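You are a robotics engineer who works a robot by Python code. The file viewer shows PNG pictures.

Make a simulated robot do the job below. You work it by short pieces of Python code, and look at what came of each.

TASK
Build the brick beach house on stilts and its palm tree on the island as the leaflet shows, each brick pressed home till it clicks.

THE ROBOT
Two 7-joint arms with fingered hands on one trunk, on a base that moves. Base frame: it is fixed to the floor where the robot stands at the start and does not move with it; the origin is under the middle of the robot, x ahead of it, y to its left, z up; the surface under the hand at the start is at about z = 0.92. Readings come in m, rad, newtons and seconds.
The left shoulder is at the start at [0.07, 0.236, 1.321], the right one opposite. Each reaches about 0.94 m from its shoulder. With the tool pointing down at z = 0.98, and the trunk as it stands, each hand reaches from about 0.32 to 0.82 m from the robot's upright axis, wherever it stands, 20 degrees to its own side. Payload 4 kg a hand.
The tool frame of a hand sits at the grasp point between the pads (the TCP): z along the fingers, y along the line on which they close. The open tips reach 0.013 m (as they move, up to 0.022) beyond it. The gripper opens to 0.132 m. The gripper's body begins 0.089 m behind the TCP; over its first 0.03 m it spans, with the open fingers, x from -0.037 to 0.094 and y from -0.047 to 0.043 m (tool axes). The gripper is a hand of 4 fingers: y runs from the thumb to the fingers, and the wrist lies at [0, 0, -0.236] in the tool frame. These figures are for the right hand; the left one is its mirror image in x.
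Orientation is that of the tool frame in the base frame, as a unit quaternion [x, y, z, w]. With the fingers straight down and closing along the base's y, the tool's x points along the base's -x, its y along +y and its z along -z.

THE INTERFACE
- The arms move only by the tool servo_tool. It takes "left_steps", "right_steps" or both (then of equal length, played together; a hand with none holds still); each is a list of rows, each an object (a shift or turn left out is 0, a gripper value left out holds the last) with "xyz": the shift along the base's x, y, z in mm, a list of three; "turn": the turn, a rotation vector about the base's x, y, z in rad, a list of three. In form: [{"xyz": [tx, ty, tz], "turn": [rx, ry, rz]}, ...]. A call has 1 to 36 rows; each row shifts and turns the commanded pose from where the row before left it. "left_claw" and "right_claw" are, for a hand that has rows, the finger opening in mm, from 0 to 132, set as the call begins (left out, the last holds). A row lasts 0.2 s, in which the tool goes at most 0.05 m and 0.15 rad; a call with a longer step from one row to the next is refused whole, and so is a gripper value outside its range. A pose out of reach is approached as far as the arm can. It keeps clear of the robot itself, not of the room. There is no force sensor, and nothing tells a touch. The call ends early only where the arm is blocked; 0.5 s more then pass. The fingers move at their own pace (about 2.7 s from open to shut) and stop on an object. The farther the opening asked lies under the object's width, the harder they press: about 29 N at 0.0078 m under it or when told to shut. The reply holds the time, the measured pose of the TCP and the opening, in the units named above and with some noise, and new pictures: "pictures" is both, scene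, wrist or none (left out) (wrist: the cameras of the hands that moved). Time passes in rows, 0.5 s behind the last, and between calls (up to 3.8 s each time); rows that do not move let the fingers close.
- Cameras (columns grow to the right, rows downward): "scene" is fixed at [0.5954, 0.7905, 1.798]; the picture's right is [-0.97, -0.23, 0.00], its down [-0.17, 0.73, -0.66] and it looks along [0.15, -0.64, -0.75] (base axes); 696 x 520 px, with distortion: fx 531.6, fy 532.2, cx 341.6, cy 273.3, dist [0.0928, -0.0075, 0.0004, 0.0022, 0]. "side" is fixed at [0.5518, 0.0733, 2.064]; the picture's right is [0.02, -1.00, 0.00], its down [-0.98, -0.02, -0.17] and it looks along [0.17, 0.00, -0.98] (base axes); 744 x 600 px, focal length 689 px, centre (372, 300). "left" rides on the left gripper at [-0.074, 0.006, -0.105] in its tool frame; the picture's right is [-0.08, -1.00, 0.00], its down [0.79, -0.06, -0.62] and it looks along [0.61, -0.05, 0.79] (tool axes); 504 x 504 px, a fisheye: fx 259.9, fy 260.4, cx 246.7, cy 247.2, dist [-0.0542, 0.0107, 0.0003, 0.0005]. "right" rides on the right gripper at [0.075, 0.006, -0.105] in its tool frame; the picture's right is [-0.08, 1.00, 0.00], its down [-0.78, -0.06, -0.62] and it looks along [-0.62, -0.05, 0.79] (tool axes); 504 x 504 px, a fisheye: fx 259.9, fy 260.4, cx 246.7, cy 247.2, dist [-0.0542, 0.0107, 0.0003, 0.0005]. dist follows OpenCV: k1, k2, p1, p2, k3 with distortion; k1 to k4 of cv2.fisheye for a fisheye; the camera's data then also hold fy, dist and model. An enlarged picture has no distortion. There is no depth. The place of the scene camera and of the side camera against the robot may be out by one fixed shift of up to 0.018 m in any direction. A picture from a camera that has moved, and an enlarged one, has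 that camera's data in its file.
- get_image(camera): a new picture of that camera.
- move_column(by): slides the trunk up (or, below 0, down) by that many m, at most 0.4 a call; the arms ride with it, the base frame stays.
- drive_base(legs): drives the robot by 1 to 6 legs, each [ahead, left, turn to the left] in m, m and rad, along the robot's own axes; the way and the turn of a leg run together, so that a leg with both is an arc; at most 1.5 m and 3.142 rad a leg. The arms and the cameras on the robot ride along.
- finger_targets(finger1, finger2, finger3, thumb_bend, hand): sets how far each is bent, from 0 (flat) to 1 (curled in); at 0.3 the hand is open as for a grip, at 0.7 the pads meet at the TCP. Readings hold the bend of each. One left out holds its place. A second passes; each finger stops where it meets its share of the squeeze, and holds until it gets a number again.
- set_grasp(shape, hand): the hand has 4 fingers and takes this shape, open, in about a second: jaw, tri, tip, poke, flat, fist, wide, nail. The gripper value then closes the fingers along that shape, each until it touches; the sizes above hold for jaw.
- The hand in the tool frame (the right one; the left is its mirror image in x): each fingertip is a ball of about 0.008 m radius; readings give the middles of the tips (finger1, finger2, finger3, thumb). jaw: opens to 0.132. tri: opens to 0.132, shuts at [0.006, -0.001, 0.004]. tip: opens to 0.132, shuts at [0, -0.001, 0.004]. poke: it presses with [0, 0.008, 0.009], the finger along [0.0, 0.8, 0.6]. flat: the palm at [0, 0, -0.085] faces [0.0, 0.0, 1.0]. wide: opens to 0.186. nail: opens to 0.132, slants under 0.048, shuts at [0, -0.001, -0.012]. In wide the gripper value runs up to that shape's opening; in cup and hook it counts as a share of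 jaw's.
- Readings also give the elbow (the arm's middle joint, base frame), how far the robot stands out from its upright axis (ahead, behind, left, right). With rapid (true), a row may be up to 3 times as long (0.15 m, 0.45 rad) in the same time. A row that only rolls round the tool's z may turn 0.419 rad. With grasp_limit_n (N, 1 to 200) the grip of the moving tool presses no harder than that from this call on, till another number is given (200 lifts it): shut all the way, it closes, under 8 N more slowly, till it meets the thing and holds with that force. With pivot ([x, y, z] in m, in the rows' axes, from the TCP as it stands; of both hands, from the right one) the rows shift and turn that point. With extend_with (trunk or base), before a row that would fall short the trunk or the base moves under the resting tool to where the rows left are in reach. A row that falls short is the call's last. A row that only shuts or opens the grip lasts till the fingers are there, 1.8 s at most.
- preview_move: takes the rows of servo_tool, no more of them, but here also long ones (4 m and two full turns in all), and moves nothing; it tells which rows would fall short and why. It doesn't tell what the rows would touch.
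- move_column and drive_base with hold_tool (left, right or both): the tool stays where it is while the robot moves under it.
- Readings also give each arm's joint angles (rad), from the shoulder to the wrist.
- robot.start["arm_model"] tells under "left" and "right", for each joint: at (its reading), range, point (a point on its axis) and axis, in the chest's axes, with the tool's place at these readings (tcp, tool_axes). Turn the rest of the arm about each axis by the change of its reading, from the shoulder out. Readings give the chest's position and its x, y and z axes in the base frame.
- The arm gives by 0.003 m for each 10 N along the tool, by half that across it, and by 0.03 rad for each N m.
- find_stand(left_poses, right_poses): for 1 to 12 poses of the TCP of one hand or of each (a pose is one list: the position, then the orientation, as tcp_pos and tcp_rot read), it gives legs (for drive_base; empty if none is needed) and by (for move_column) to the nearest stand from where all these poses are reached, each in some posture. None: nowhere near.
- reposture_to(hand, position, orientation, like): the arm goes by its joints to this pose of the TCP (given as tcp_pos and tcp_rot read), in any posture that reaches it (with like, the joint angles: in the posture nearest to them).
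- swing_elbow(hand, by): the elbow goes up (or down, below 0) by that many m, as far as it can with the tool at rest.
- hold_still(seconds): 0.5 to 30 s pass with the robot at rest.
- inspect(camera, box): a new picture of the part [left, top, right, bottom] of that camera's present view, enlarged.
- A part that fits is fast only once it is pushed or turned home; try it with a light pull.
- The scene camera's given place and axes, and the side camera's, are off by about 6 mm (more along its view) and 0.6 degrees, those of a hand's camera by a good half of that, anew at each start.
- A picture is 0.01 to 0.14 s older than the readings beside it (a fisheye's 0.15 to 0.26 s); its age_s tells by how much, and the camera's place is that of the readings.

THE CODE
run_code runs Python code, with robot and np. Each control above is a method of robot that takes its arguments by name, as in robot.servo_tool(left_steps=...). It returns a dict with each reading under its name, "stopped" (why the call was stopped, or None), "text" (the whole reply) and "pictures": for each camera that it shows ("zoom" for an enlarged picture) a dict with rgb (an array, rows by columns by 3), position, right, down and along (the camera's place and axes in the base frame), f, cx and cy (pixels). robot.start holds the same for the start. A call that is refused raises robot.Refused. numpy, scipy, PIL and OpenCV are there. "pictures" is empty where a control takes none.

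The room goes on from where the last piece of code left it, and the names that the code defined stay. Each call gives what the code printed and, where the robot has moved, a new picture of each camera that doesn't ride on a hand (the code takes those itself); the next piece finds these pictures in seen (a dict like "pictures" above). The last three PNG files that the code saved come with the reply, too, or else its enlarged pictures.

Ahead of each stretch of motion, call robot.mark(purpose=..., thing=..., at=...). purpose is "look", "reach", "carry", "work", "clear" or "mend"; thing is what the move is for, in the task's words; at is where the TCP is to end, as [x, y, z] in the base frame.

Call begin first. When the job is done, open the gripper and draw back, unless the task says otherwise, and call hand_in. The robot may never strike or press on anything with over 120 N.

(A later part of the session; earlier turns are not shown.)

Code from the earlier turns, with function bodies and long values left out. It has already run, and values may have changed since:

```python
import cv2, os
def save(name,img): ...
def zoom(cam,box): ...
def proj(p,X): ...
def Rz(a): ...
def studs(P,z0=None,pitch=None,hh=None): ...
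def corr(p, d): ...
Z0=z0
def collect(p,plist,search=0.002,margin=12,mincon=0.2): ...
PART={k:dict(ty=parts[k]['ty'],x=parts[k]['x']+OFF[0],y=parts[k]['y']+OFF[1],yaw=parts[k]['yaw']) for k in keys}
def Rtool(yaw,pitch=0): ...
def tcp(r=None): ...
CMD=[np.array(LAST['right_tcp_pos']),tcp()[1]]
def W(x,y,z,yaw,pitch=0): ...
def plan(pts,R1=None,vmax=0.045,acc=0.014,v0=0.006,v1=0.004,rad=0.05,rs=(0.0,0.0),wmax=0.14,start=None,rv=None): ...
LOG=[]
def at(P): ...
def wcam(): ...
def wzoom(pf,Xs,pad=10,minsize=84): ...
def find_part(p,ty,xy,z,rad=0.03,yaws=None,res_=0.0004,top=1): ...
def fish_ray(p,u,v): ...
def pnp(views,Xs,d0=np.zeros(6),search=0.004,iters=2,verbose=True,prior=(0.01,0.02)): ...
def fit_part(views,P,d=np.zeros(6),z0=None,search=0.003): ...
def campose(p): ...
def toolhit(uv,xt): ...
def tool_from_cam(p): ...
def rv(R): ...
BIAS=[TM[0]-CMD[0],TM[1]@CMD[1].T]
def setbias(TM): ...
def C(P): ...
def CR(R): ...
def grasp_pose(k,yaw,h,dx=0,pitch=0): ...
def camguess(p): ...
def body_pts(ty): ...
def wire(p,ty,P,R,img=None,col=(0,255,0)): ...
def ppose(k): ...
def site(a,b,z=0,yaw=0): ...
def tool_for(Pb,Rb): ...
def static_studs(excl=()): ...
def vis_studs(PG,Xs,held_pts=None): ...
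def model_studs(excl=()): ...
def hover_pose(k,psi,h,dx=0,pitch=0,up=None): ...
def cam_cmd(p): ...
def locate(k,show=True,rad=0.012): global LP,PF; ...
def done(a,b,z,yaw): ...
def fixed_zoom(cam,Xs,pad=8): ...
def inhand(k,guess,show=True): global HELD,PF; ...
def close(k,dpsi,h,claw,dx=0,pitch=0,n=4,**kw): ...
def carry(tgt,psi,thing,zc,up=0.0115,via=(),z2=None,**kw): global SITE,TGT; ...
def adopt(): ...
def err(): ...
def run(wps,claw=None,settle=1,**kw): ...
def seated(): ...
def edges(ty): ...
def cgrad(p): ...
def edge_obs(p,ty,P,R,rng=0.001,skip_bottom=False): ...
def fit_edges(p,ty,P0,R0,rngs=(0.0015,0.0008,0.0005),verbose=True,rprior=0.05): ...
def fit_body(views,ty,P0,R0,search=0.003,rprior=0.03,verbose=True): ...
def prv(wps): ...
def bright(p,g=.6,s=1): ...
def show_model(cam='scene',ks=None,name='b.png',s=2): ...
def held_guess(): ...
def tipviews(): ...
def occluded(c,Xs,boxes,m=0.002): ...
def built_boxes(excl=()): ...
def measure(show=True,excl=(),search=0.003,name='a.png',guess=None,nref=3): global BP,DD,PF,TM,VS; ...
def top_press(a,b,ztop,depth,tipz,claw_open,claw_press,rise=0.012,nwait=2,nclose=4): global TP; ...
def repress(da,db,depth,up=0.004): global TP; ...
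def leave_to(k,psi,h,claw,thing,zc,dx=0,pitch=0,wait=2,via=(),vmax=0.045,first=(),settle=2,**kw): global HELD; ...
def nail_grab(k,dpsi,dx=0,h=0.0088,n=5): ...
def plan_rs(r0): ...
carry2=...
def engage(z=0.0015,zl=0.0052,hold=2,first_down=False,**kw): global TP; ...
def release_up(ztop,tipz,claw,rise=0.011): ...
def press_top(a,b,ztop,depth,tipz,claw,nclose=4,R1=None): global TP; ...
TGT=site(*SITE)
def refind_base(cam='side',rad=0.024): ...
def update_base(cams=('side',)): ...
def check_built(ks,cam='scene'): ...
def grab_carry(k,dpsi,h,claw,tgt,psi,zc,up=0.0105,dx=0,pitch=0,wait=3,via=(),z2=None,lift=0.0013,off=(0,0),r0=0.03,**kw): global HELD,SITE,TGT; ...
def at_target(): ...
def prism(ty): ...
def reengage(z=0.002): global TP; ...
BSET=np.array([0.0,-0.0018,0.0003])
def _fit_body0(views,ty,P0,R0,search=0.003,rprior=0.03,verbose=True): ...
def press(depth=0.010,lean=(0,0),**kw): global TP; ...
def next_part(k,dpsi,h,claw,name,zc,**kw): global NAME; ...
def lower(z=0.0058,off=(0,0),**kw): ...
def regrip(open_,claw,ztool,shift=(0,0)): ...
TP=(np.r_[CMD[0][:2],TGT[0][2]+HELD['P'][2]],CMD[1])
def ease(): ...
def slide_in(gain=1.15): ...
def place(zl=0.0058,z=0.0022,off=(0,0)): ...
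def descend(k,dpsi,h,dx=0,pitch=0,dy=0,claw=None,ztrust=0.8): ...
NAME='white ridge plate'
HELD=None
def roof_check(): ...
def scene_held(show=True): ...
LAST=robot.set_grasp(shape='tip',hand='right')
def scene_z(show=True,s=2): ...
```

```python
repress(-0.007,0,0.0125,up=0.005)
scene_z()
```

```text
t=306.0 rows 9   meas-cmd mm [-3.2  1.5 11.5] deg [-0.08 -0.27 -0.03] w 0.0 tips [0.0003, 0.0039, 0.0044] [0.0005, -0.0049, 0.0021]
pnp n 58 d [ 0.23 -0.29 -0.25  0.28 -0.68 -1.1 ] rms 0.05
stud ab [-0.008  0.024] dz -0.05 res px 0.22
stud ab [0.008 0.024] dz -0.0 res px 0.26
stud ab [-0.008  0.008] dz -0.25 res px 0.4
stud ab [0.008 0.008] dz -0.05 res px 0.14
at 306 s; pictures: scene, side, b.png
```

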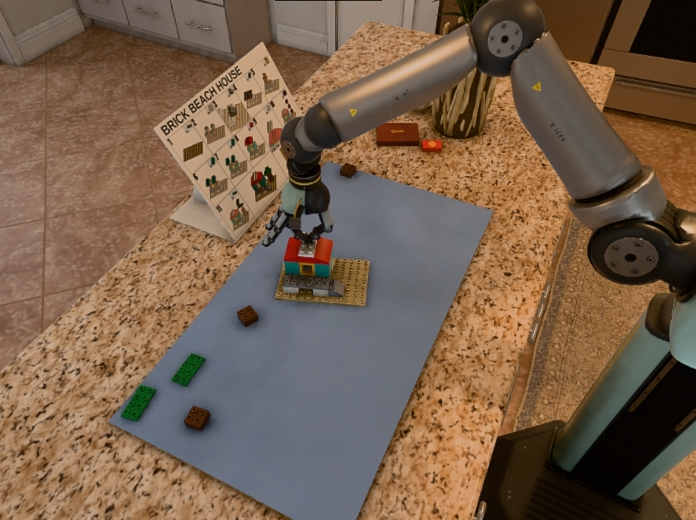

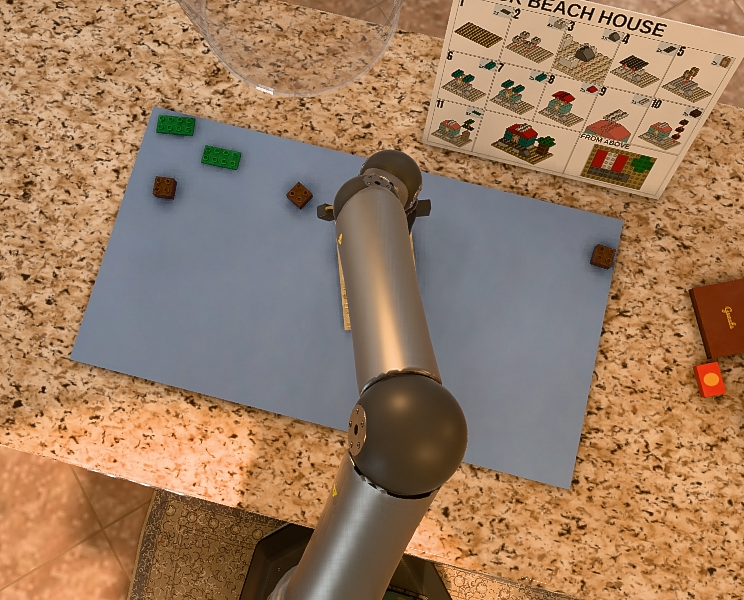

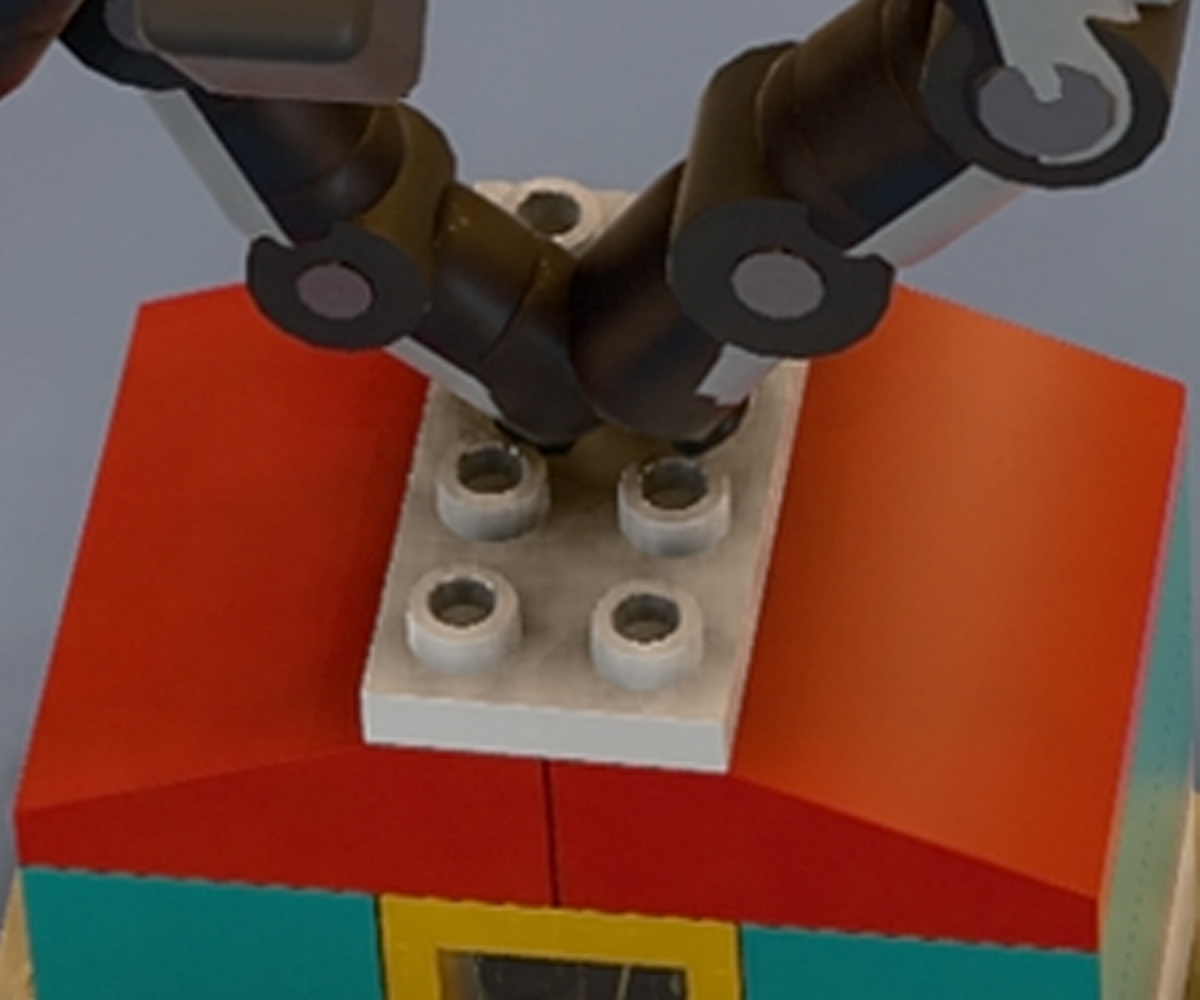

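```python
for c0,c1,r in LOG:
    if r['right_shape']=='tip' and 0.025<r['right_grip_width']<0.05: print(round(r['clock'],1),r['right_grip_width'],r['right_fingertips'][0],r['right_fingertips'][2],r['right_bend'])
print(LAST["right joints allow a turn about the tool's z of"],LAST['right_joint angles'])
print([ (j['range']) for j in robot.start['arm_model']['right']['joints']] if 'joints' in robot.start['arm_model']['right'] else robot.start['arm_model']['right'])
up=(CMD[0]+[0,0,0.05],CMD[1]);S_=site(-0.064,-0.032,0.02)[0]
for y in [-17.3,-107.3,-197.3]:
    print('B3',y,prv([up,W(0.8216,-0.3094,Z0+.08,y),W(0.8216,-0.3094,Z0+.02,y)])[:400])
for y in [-173.4,6.6]:
    print('site',y,prv([up,W(S_[0],S_[1],Z0+.15,y),W(*S_,y),W(S_[0],S_[1],S_[2]-.012,y)])[:400])
```

```text
11.9 0.0458 [0.0233, 0.0987, -0.0085] [-0.0232, 0.0993, -0.0095] [0.03, 0.56, 0.03, 0.56]
13.6 0.0458 [0.0233, 0.0987, -0.0085] [-0.0232, 0.0993, -0.0095] [0.03, 0.56, 0.03, 0.56]
14.8 0.0293 [0.0233, 0.0914, -0.0041] [-0.0235, 0.0917, -0.0035] [0.12, 0.63, 0.12, 0.61]
18.2 0.0289 [0.0234, 0.0764, 0.0042] [-0.0229, 0.0762, 0.0049] [0.27, 0.63, 0.27, 0.61]
19.1 0.0289 [0.0234, 0.0764, 0.0042] [-0.0229, 0.0762, 0.0049] [0.27, 0.63, 0.27, 0.61]
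20.1 0.0294 [0.0234, 0.0764, 0.0042] [-0.0229, 0.0762, 0.0049] [0.27, 0.63, 0.27, 0.61]
20.8 0.0296 [0.0234, 0.0764, 0.0042] [-0.0229, 0.0762, 0.0049] [0.27, 0.63, 0.27, 0.61]
21.8 0.0294 [0.0234, 0.0764, 0.0042] [-0.0229, 0.0762, 0.0049] [0.27, 0.63, 0.27, 0.61]
22.5 0.0294 [0.0234, 0.0764, 0.0042] [-0.0229, 0.0762, 0.0049] [0.27, 0.63, 0.27, 0.61]
27.6 0.0458 [0.0228, 0.1023, -0.0118] [-0.0233, 0.1017, -0.0121] [0.01, 0.56, 0.01, 0.56]
28.6 0.0458 [0.0228, 0.1023, -0.0118] [-0.0233, 0.1017, -0.0121] [0.01, 0.56, 0.01, 0.56]
29.9 0.0281 [0.0226, 0.0949, -0.0058] [-0.0233, 0.0947, -0.0057] [0.09, 0.63, 0.09, 0.61]
32.9 0.0281 [0.0235, 0.0781, 0.0037] [-0.0225, 0.0784, 0.0026] [0.26, 0.63, 0.26, 0.61]
33.8 0.0281 [0.0235, 0.0781, 0.0037] [-0.0225, 0.0784, 0.0026] [0.26, 0.63, 0.26, 0.61]
35.2 0.0288 [0.0235, 0.0781, 0.0037] [-0.0225, 0.0784, 0.0026] [0.26, 0.63, 0.26, 0.61]
36.0 0.0288 [0.0235, 0.0781, 0.0037] [-0.0225, 0.0784, 0.0026] [0.26, 0.63, 0.26, 0.61]
41.8 0.0456 [0.0235, 0.103, -0.0131] [-0.0229, 0.1036, -0.0131] [0.01, 0.56, 0.01, 0.56]
42.7 0.0456 [0.0235, 0.103, -0.0131] [-0.0229, 0.1036, -0.0131] [0.01, 0.56, 0.01, 0.56]
46.1 0.0286 [0.0226, 0.079, 0.0023] [-0.0229, 0.0794, 0.003] [0.26, 0.63, 0.26, 0.61]
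46.9 0.0286 [0.0226, 0.079, 0.0023] [-0.0229, 0.0794, 0.003] [0.26, 0.63, 0.26, 0.61]
48.3 0.0301 [0.0226, 0.079, 0.0023] [-0.0229, 0.0794, 0.003] [0.26, 0.63, 0.26, 0.61]
49.2 0.0298 [0.0226, 0.079, 0.0023] [-0.0229, 0.0794, 0.003] [0.26, 0.63, 0.26, 0.61]
50.9 0.037 [0.0232, 0.096, -0.007] [-0.023, 0.0971, -0.0067] [0.07, 0.59, 0.07, 0.59]
52.8 0.0283 [0.0233, 0.087, -0.0001] [-0.0233, 0.086, -0.0003] [0.16, 0.62, 0.16, 0.62]
54.2 0.0286 [0.0235, 0.0778, 0.0048] [-0.0226, 0.0783, 0.0036] [0.26, 0.62, 0.26, 0.62]
54.9 0.0284 [0.0235, 0.0778, 0.0048] [-0.0226, 0.0783, 0.0036] [0.27, 0.62, 0.27, 0.62]
59.7 0.0446 [0.0234, 0.1034, -0.0117] [-0.023, 0.1031, -0.0114] [0.01, 0.56, 0.01, 0.56]
60.7 0.0446 [0.0234, 0.1034, -0.0117] [-0.023, 0.1031, -0.0114] [0.01, 0.56, 0.01, 0.56]
63.5 0.029 [0.0237, 0.0785, 0.0036] [-0.0233, 0.0777, 0.0044] [0.27, 0.63, 0.26, 0.61]
64.2 0.029 [0.0237, 0.0785, 0.0036] [-0.0233, 0.0777, 0.0044] [0.27, 0.63, 0.26, 0.61]
65.5 0.0295 [0.0237, 0.0785, 0.0036] [-0.0233, 0.0777, 0.0044] [0.27, 0.63, 0.26, 0.61]
66.2 0.0294 [0.0237, 0.0785, 0.0036] [-0.0233, 0.0777, 0.0044] [0.27, 0.63, 0.26, 0.61]
71.4 0.0419 [0.0232, 0.1013, -0.012] [-0.0225, 0.1006, -0.0106] [0.02, 0.58, 0.03, 0.57]
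72.8 0.0376 [0.0227, 0.1035, -0.0126] [-0.023, 0.1024, -0.0118] [0.01, 0.58, 0.01, 0.59]
76.0 0.0278 [0.023, 0.0782, 0.0024] [-0.0225, 0.0776, 0.0036] [0.27, 0.62, 0.26, 0.62]
76.9 0.0278 [0.023, 0.0782, 0.0024] [-0.0225, 0.0776, 0.0036] [0.27, 0.62, 0.26, 0.62]
78.4 0.0283 [0.023, 0.0782, 0.0024] [-0.0225, 0.0776, 0.0036] [0.27, 0.62, 0.26, 0.62]
79.1 0.0284 [0.023, 0.0782, 0.0024] [-0.0225, 0.0776, 0.0036] [0.27, 0.62, 0.26, 0.62]
142.6 0.0444 [0.0237, 0.1027, -0.0117] [-0.0233, 0.102, -0.0112] [0.0, 0.56, 0.01, 0.56]
143.7 0.0444 [0.0225, 0.1018, -0.0116] [-0.0233, 0.102, -0.0112] [0.01, 0.56, 0.01, 0.56]
147.4 0.029 [0.0225, 0.0774, 0.0039] [-0.0235, 0.0772, 0.0036] [0.27, 0.63, 0.27, 0.61]
148.3 0.029 [0.0225, 0.0774, 0.0039] [-0.0235, 0.0772, 0.0036] [0.27, 0.63, 0.27, 0.61]
149.4 0.0291 [0.0225, 0.0774, 0.0039] [-0.0235, 0.0772, 0.0036] [0.27, 0.63, 0.27, 0.61]
150.5 0.0296 [0.0225, 0.0774, 0.0039] [-0.0235, 0.0772, 0.0036] [0.27, 0.63, 0.27, 0.61]
151.2 0.0294 [0.0225, 0.0774, 0.0039] [-0.0235, 0.0772, 0.0036] [0.27, 0.63, 0.27, 0.61]
158.0 0.0447 [0.0229, 0.1027, -0.0121] [-0.0231, 0.0973, -0.0082] [0.01, 0.56, 0.05, 0.56]
159.4 0.0447 [0.0229, 0.1027, -0.0121] [-0.0236, 0.1029, -0.0122] [0.01, 0.56, 0.01, 0.56]
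163.5 0.029 [0.0224, 0.0783, 0.0044] [-0.0233, 0.078, 0.004] [0.26, 0.63, 0.26, 0.61]
164.5 0.029 [0.0224, 0.0783, 0.0044] [-0.0233, 0.078, 0.004] [0.26, 0.63, 0.26, 0.61]
165.6 0.0289 [0.0224, 0.0783, 0.0044] [-0.0233, 0.078, 0.004] [0.26, 0.63, 0.26, 0.61]
166.9 0.0288 [0.0224, 0.0783, 0.0044] [-0.0233, 0.078, 0.004] [0.26, 0.63, 0.26, 0.61]
168.0 0.0295 [0.0224, 0.0783, 0.0044] [-0.0233, 0.078, 0.004] [0.26, 0.63, 0.26, 0.61]
168.7 0.0296 [0.0224, 0.0783, 0.0044] [-0.0233, 0.078, 0.004] [0.26, 0.63, 0.26, 0.61]
[0.873, -6.283] [0.187, 2.389, -1.299, 1.555, -0.548, 0.808, 2.552]
{'at': [-0.4688, 2.55708, 0.9793, 2.29057, -1.04929, 0.72274, 1.62647], 'range': [[-1.15192, 2.96706], [-0.40143, 2.56563], [-2.56563, 2.56563], [0.03491, 2.51327], [-1.46608, 1.46608], [-2.00713, 2.00713], [-3.00197, 3.00197]], 'point': [[0.0665, -0.1624, 0.0004], [0.0665, -0.2356, 0.0004], [0.1056, -0.2931, 0.0781], [0.2188, -0.4056, 0.2642], [0.3213, -0.1565, 0.1809], [0.3734, -0.1536, 0.1222], [0.3736, -0.1535, 0.0672]], 'axis': [[0.0, -1.0, -0.0001], [-0.8933, 0.0, 0.4495], [0.3748, -0.5519, 0.7449], [-0.6032, 0.465, 0.648], [0.746, 0.0414, 0.6647], [-0.0558, 0.9984, 0.0004], [0.0043, 0.0006, -1.0]], 'slides': [False, False, False, False, False, False, False], 'tcp': [0.3744, -0.1534, -0.1141], 'tool_axes': [[-1.0, -0.0001, -0.0043], [-0.0001, 1.0, 0.0006], [0.0043, 0.0006, -1.0]]}
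B3 -17.3 right hand would fall short: row 3 (row 3: joint 3 at its end (1 is at the shoulder); short by 0.011 m and 0.0 rad; another posture of the arm reaches the last pose; with extend_with the robot looks for a place from which the rows are in reach)

B3 -107.3 right hand would fall short: row 3 (row 3: joint 3 at its end (1 is at the shoulder); short by 0.017 m and 0.0 rad; another posture of the arm reaches the last pose; with extend_with the robot looks for a place from which the rows are in reach)

B3 -197.3 right hand would fall short: row 2, 3 (row 2: joint 3, 7 at its end (1 is at the shoulder); short by 0.047 m and 0.262 rad; another posture of the arm reaches the last pose; with extend_with the robot looks for a place from which the rows are in reach)

site -173.4 right hand would fall short: row 2, 3, 4 (row 2: joint 5, 7 at its end (1 is at the shoulder); short by 0.046 m and 0.716 rad; another posture of the arm reaches the last pose; with extend_with the robot looks for a place from which the rows are in reach)

site 6.6 every row is in reach
at 306 s; pictures: scene, side
```

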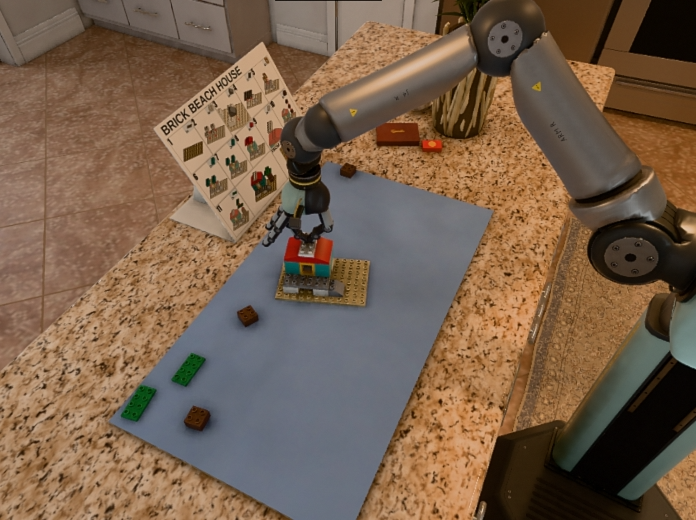

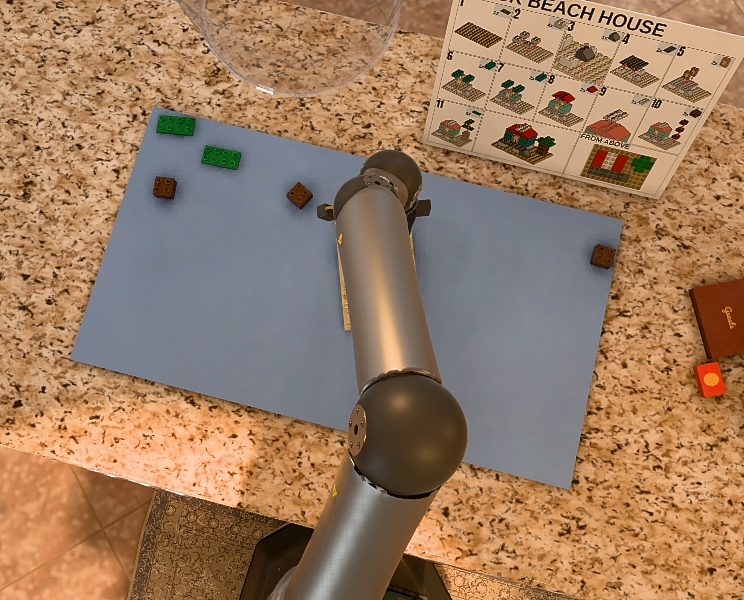

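```python
print(LAST['chest position'],LAST['trunk travel left (down, up)'],LAST['robot x, y, heading'],LAST['stands out'])
print(Rtool(0,np.radians(10))[:,2])
def ok_(wps):
    t=prv(wps);return 'OK' if 'every row is in reach' in t else t[t.find('short by'):t.find('short by')+30]+' '+t[t.find('(row'):t.find('(row')+40]
up=(CMD[0]+[0,0,0.05],CMD[1])
for p in [-12,-8,8,12]:
    print('B3',p,ok_([up,W(0.8216,-0.3094,Z0+.08,-17.3,p),W(0.8216,-0.3094,Z0+.02,-17.3,p)]))
for y in [-41,49]: print('B2',y,ok_([up,W(0.9189,0.2029,Z0+.08,y),W(0.9189,0.2029,Z0+.02,y)]))
for y in [-6.6,83.4]:
  for p in [0,-12,12]: print('B1',y,p,ok_([up,W(0.9287,0.4336,Z0+.08,y,p),W(0.9287,0.4336,Z0+.02,y,p)]))
TVv=np.array([0.197,0.980,0])
for d in [0.25,0.35,0.42]:
    s=-TVv*d
    st=W(*(site(-0.064,-0.032,0.13)[0]+s),6.6)
    print('d',d,'site',ok_([up,st,W(*(site(-0.064,-0.032,0.04)[0]+s),6.6)]))
    for k,ys in [('G1',[-94.5,85.5]),('G2',[-101,79]),('B1',[-6.6])]:
        for y in ys:
            X=np.array([PART[k]['x'],PART[k]['y'],Z0])+s
            print('  ',k,y,ok_([up,st,W(*(X+[0,0,.07]),y),W(*(X+[0,0,-.002]),y)]))
```

```text
[0.0452, 0.1383, 1.24] [-0.72, 0.22] [0.0535, 0.1364, 1.305] [0.481, 0.288, 0.499, 0.873]
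[-0.1736  0.     -0.9848]
B3 -12 OK
B3 -8 OK
B3 8 short by 0.035 m and 0.105 rad (row 2: joint 3 at its end (1 is at the 
B3 12 short by 0.054 m and 0.157 rad (row 2: joint 3 at its end (1 is at the 
B2 -41 OK
B2 49 OK
B1 -6.6 0 short by 0.044 m and 0.0 rad;  (row 3: joint 1 at its end (1 is at the 
B1 -6.6 -12 OK
B1 -6.6 12 short by 0.049 m and 0.175 rad (row 2: joint 1 at its end (1 is at the 
B1 83.4 0 short by 0.048 m and 0.0 rad;  (row 3: joint 1 at its end (1 is at the 
B1 83.4 -12 OK
B1 83.4 12 short by 0.047 m and 0.349 rad (row 2: joint 1 at its end (1 is at the 
d 0.25 site OK
   G1 -94.5 short by 0.023 m and 0.0 rad;  (row 4: joint 1, 7 at its end (1 is at t
   G1 85.5 short by 0.016 m and 0.0 rad;  (row 4: joint 1 at its end (1 is at the 
   G2 -101 OK
   G2 79 OK
   B1 -6.6 OK
d 0.35 site OK
   G1 -94.5 OK
   G1 85.5 OK
   G2 -101 OK
   G2 79 OK
   B1 -6.6 OK
d 0.42 site OK
   G1 -94.5 OK
   G1 85.5 OK
   G2 -101 OK
   G2 79 OK
   B1 -6.6 OK
at 306 s; pictures: scene, side
```

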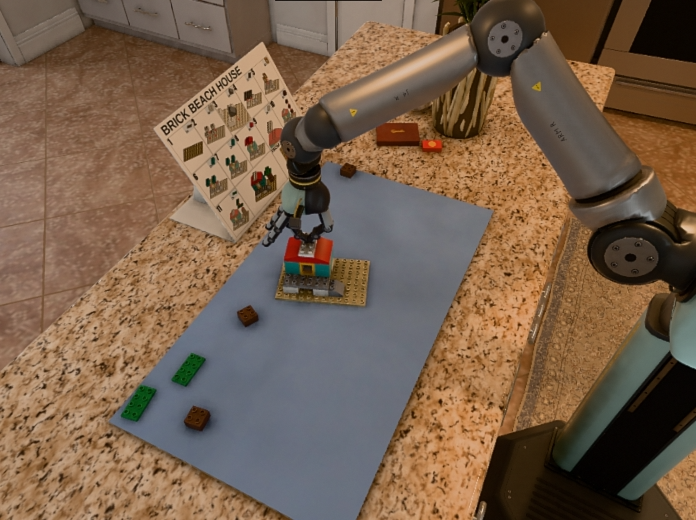

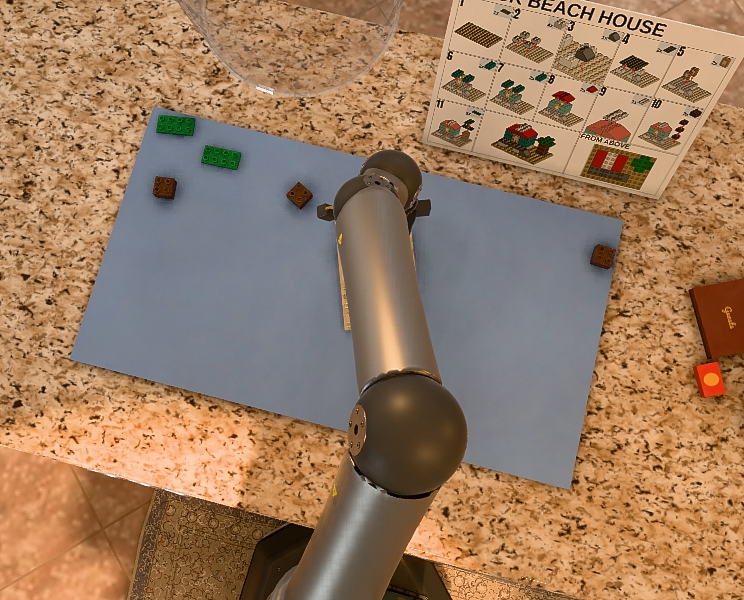

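```python
done(*SITE)
P1=TP[0]+[0,0,0.008]
robot.mark(purpose='clear',thing=NAME,at=at(P1))
run([(TP[0]+[0,0,-0.005],CMD[1]),(P1,CMD[1])],settle=0)
NAME='first brown trunk brick';BIAS[0]=BSET.copy();BIAS[1]=np.eye(3);PIT=np.radians(-8)
leave_to('B3',PART['B3']['yaw']+np.pi/2,0.0165,46,NAME,0.14,pitch=PIT,wait=0,z2=Z0+0.085,r0=0.02)
locate('B3');update_base(('side','scene'));qs=check_built(['WP'])
```

```text
t=306.9 rows 2   meas-cmd mm [-1.4  2.   0.4] deg [-0.16 -0.19 -0.03] w 0.0 tips [0.0003, 0.0039, 0.0044] [0.0008, -0.0064, 0.0023]
t=310.1 rows 16   meas-cmd mm [-0.6  1.1 -1.6] deg [ 0.05 -0.13 -0.09] w 0.0464 tips [-0.0003, 0.0306, 0.0045] [0.0003, -0.0332, 0.0028]
body n 4 rms px 0.03
B3 score 0.3 seen-map mm [ 3.  -1.   1.7] yaw 0.09
base n 132 moved mm [-0.01  0.04] deg 0.09 rms 0.16
WP n 8 dz min/max -0.08 0.02 mean [-0.04 -0.02 -0.02]
at 310 s; pictures: scene, side, a.png
```

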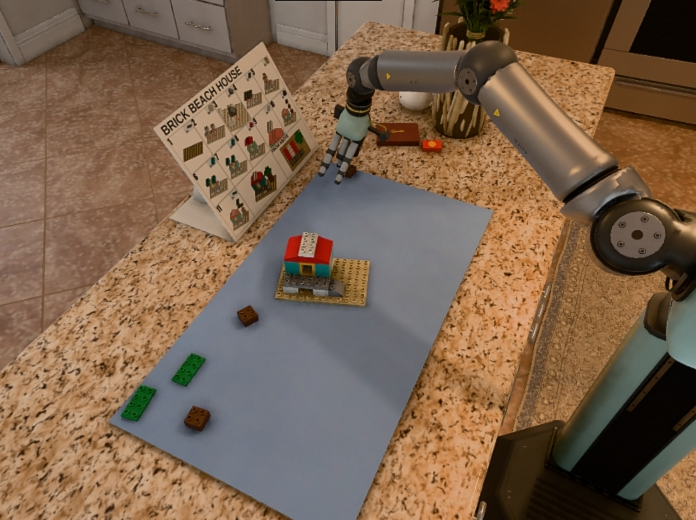

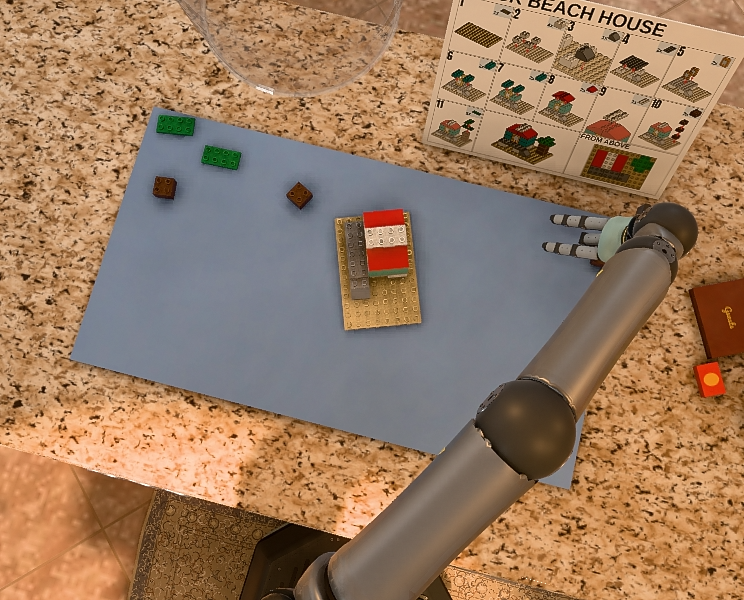

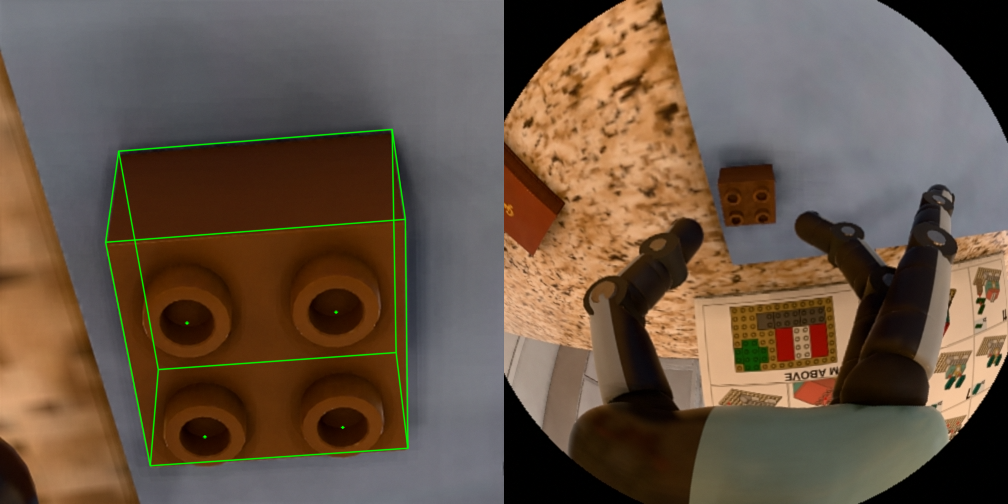

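```python
z_=zoom('right',[205,280,355,400]);save('c.png',np.ascontiguousarray(bright(z_,.9,2)['rgb'][::-1,::-1]))
ok=descend('B3',np.pi/2,0.0165,pitch=PIT);print(ok)
```

```text
t=311.5 rows 5   meas-cmd mm [-0.2 -0.6  0.3] deg [ 0.07 -0.18 -0.02] w 0.0464 tips [-0.0003, 0.0306, 0.0045] [0.0003, -0.0332, 0.0028]
body n 4 rms px 0.03
B3 score 0.3 seen-map mm [-0.1 -0.7 -0.4] yaw -0.03
left to go [-0.1 -0.7 -0.4]
True
at 312 s; pictures: scene, side, c.png, a.png
```

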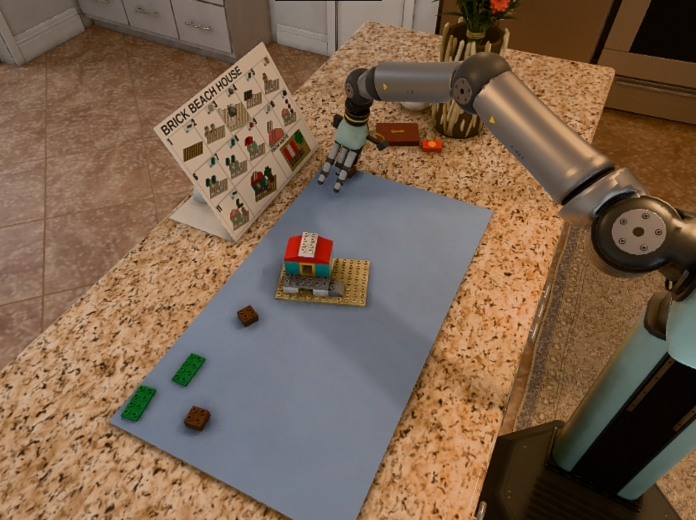

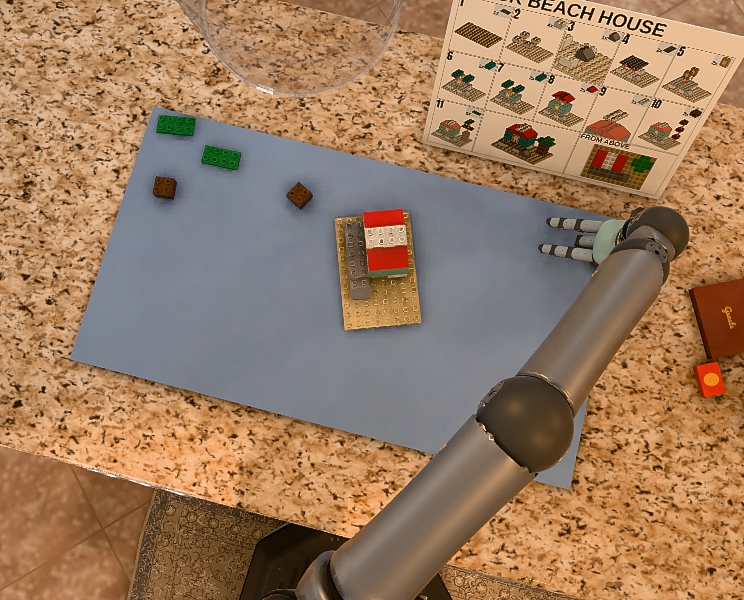

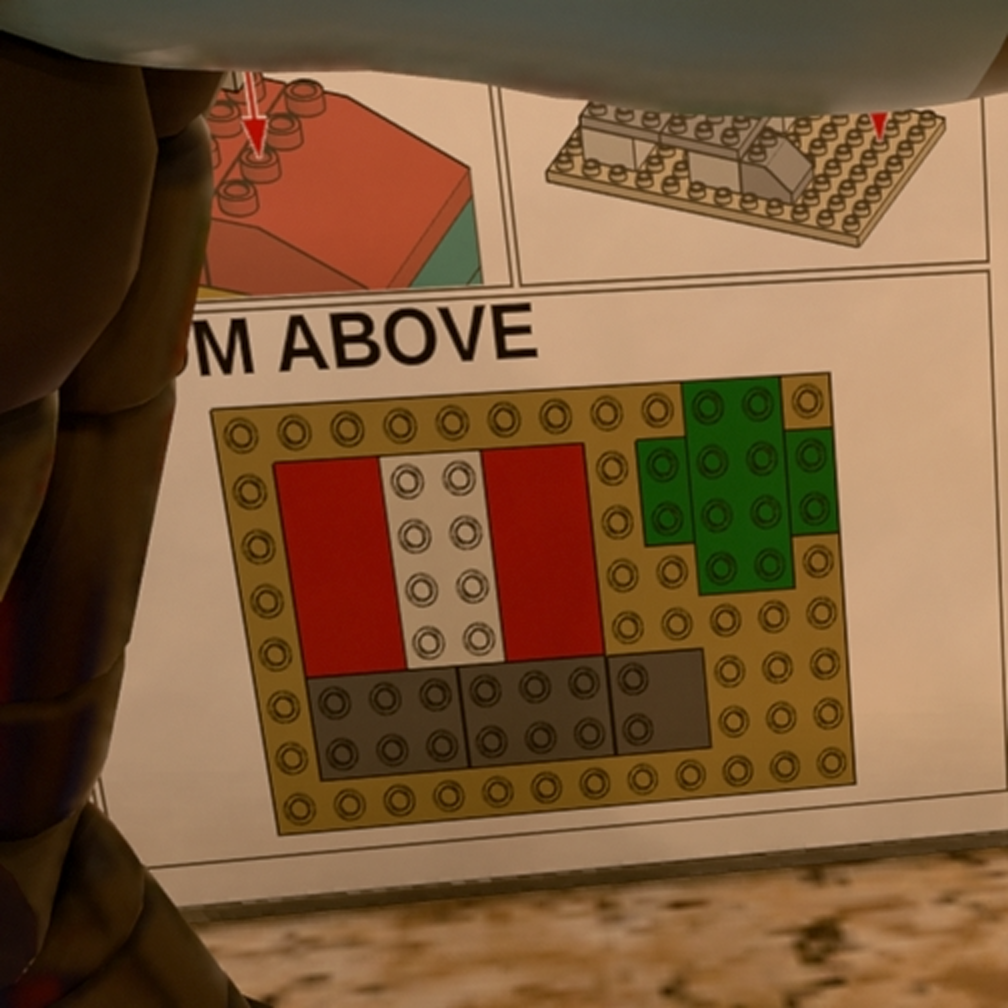

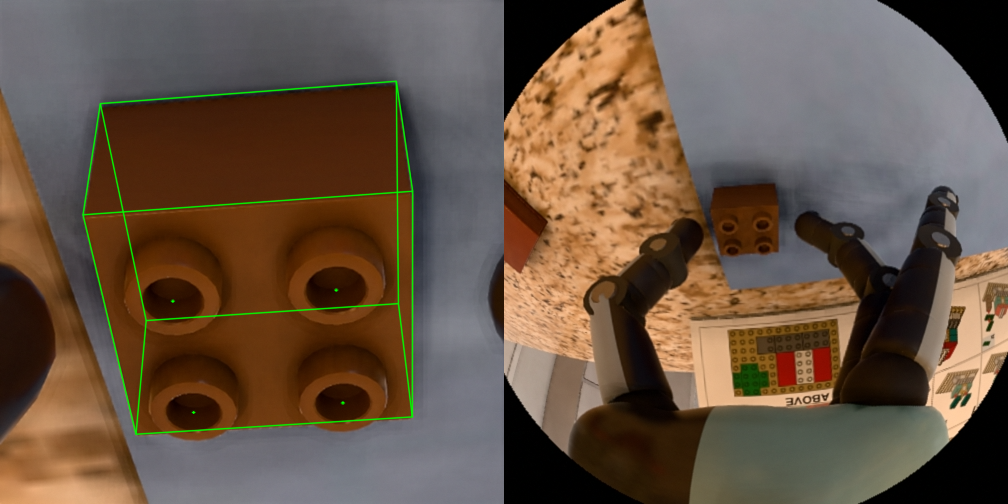

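```python
LAST=robot.finger_targets(finger2=0.7,thumb_bend=0.7,hand='right')
print(LAST['right_grip_width'],LAST['right_fingertips'],LAST['right_bend'],LAST['right_shape'],LAST['stopped']);print(LAST['text'][:600])
inhand('B3',ppose('B3'))
```

```text
0.0988 [[0.0226, 0.103, -0.0126], [-0.0005, 0.0361, 0.0107], [-0.0237, 0.0995, -0.01], [-0.0003, -0.0069, 0.0031]] [0.0, 0.52, 0.03, 0.7] fingers None
clock: 312.8
left_tcp_pos: [0.0002, 0.5434, 1.1647]
left_tcp_rot: [-0.607, 0.795, 0.0, 0.0]
left_grip_width: 0.1318
left_shape: jaw
left_bend: [0.3, 0.3, 0.3, 0.3]
left_fingertips: [[-0.0225, 0.0745, 0.0058], [0.0, 0.0744, 0.0047], [0.0227, 0.0747, 0.0047], [-0.0005, -0.0758, 0.0038]]
left_joint angles: [2.473, 0.66, -1.812, 2.197, -1.424, 0.763, -1.634]
left_elbow: [-0.2943, 0.4978, 1.4684]
right_tcp_pos: [0.82, -0.3126, 0.9539]
right_tcp_rot: [0.152, 0.986, -0.013, 0.07]
right_grip_width: 0.0988
right_shape: fingers
right_bend: [0.0, 0.52, 0.03, 0.7]
right_fingertips: [[0.0226, 0.103, -0.012
body n 2 rms px 0.01
in tool [ 2.7 -4.9 21.6] moved [-1.3 -3.1 -0.4] [ 0.   0.  -1.5]
at 313 s; pictures: scene, side, g.png
```

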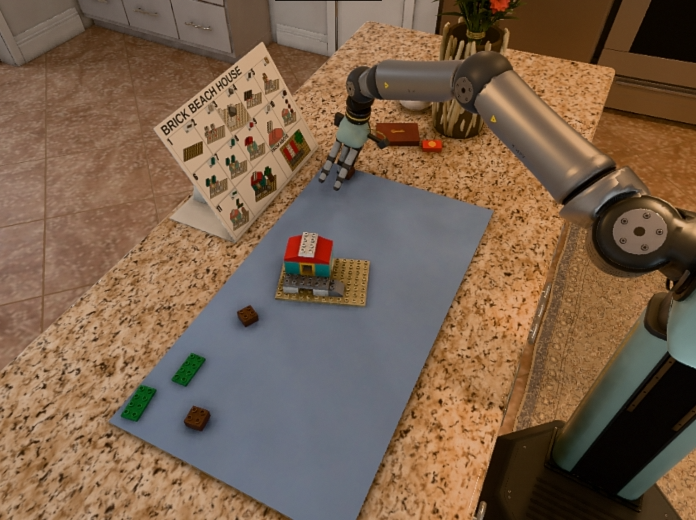

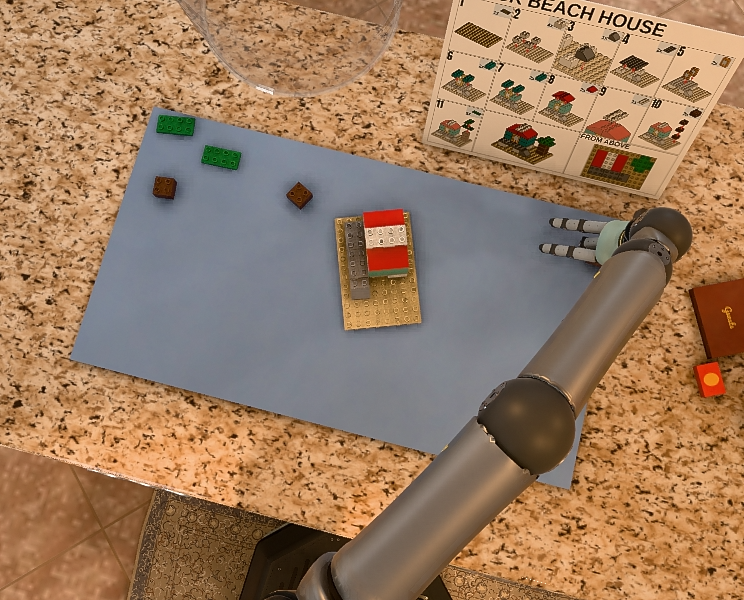

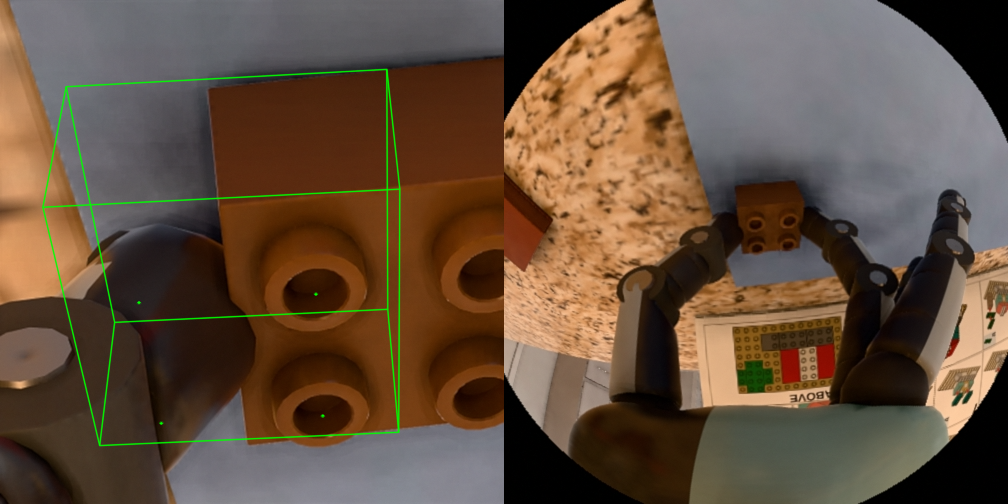

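```python
robot.mark(purpose='mend',thing=NAME,at=at(CMD[0]))
LAST=robot.finger_targets(finger2=0.7,thumb_bend=0.615,hand='right')
print(LAST['right_grip_width'],LAST['right_fingertips'],LAST['right_bend'],LAST['right_shape'],LAST['stopped'],(tcp()[0]-CMD[0])*1000)
inhand('B3',ppose('B3'))
```

```text
0.1191 [[0.0226, 0.103, -0.0126], [-0.0001, 0.0186, 0.0063], [-0.0221, 0.1003, -0.0106], [-0.0004, -0.0284, 0.0051]] [0.0, 0.63, 0.04, 0.59] fingers None [-1.9213 -0.056   0.2028]
body n 4 rms px 0.02
in tool [ 2.3 -5.8 20.6] moved [-1.3 -3.9  0.6] [ 1.  -0.5 -0.9]
at 314 s; pictures: scene, side, g.png
```

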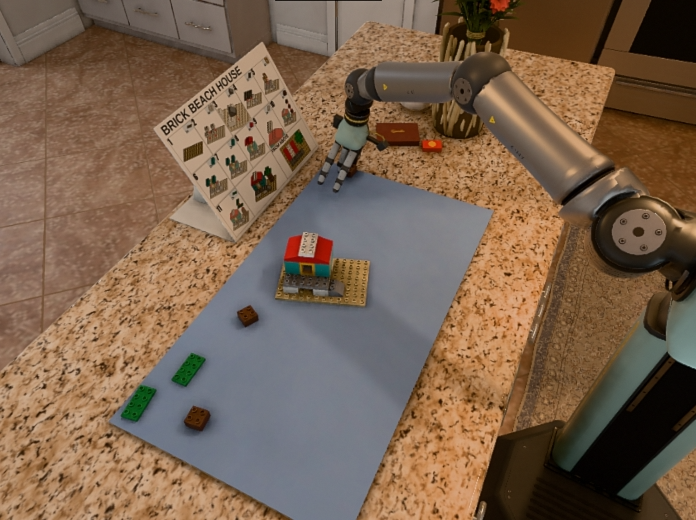

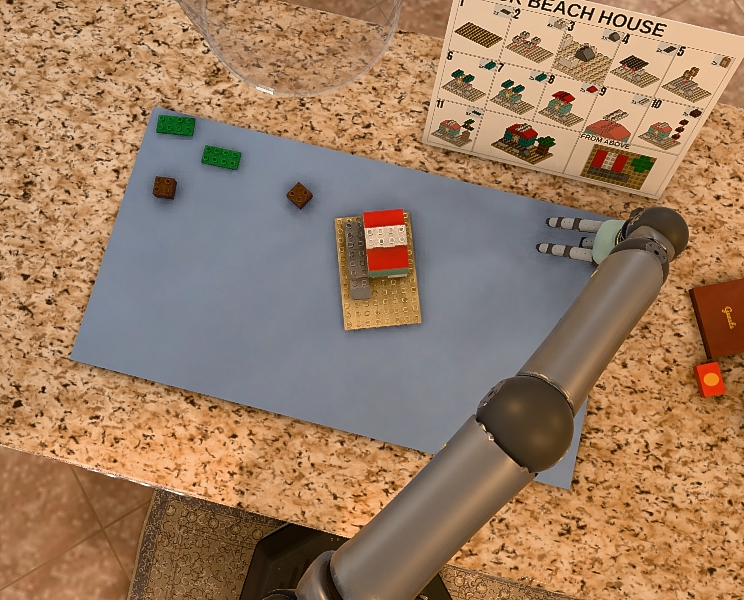

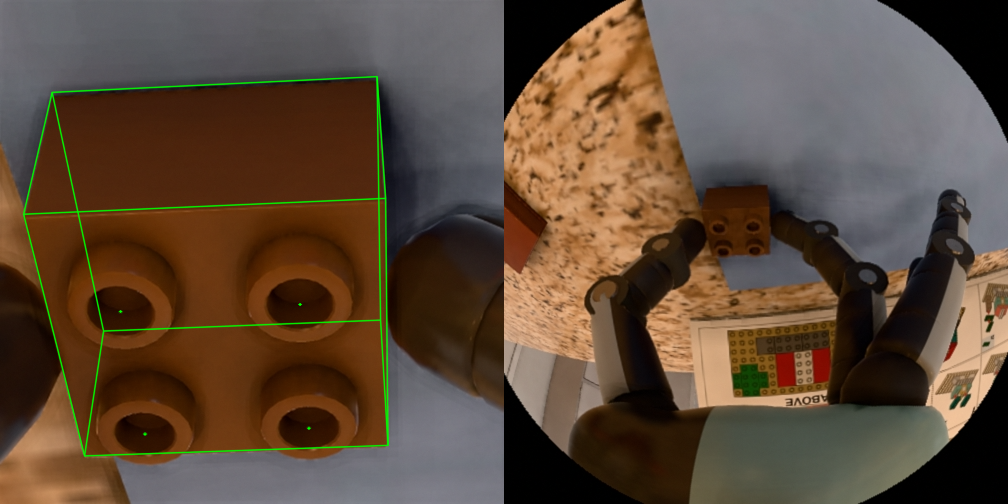

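```python
LAST=robot.hold_still(seconds=0.5)
print(LAST['right_fingertips'],LAST['right_bend'])
inhand('B3',held_guess())
```

```text
[[0.0226, 0.103, -0.0126], [-0.0003, 0.0214, 0.0084], [-0.0221, 0.1003, -0.0106], [-0.0003, -0.022, 0.0049]] [0.0, 0.61, 0.04, 0.64]
body n 4 rms px 0.07
in tool [ 2.2 -1.3 21.1] moved [ 1.5  4.1 -0.5] [-1.2  0.3  0.1]
at 314 s; pictures: scene, side, g.png
```

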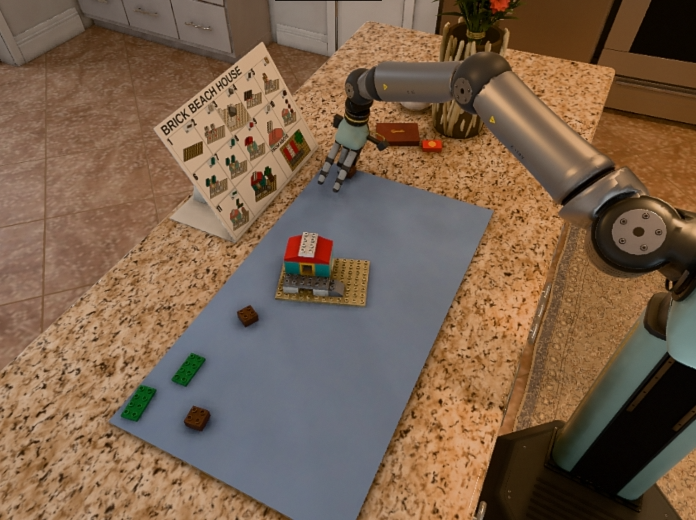

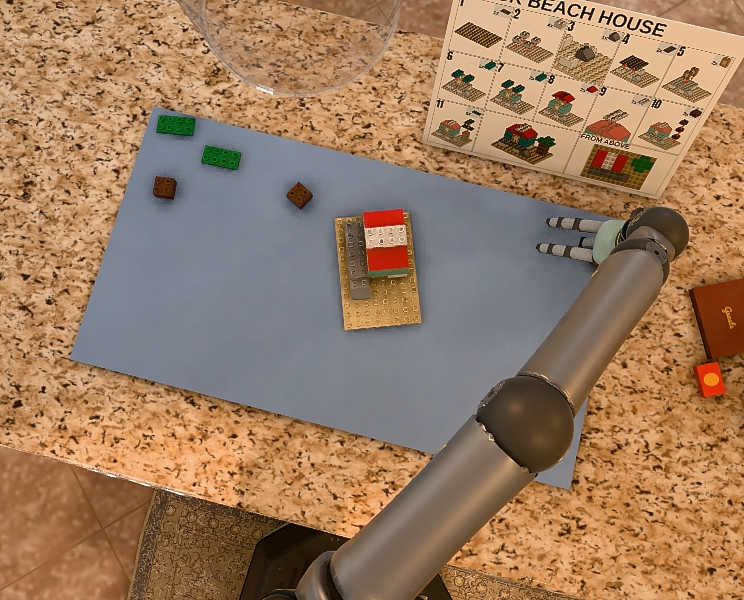

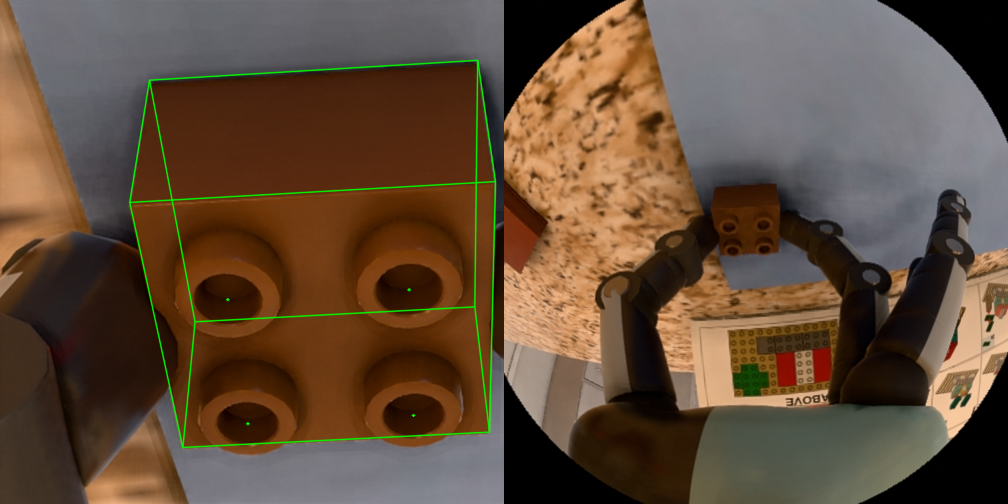

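```python
via=[np.r_[site(-0.080,-0.19)[0][:2],Z0+0.075]]
carry2((-0.064,-0.032,0),6.6,0.045,z2=0.052,via=via,rad=0.04,r0=0.02,off=(-0.001,0))
measure(search=0.004);print(LAST['right_fingertips'])
```

```text
site (-0.064, -0.032, 0, 270) tool yaw 7.5
t=317.8 rows 15   meas-cmd mm [-2.3  2.  -0.9] deg [ 0.26  0.01 -0.04] w 0.1128 tips [0.0, 0.0229, 0.0078] [-0.0006, -0.0208, 0.0037]
pnp n 19 d [ 0.59  0.68 -0.71 -1.38  2.1   0.83] rms 0.16
body n 4 rms px 0.02
ERR mm [-2.08  5.55 10.24] deg [-1.26  0.09 -0.12] | in tool [ 2.   0.5 21. ] | tool-cmd [-1.2  1.7 -0.3]
[[0.0226, 0.103, -0.0126], [0.0, 0.0229, 0.0078], [-0.0221, 0.1003, -0.0106], [-0.0006, -0.0208, 0.0037]]
at 318 s; pictures: scene, side, a.png
```

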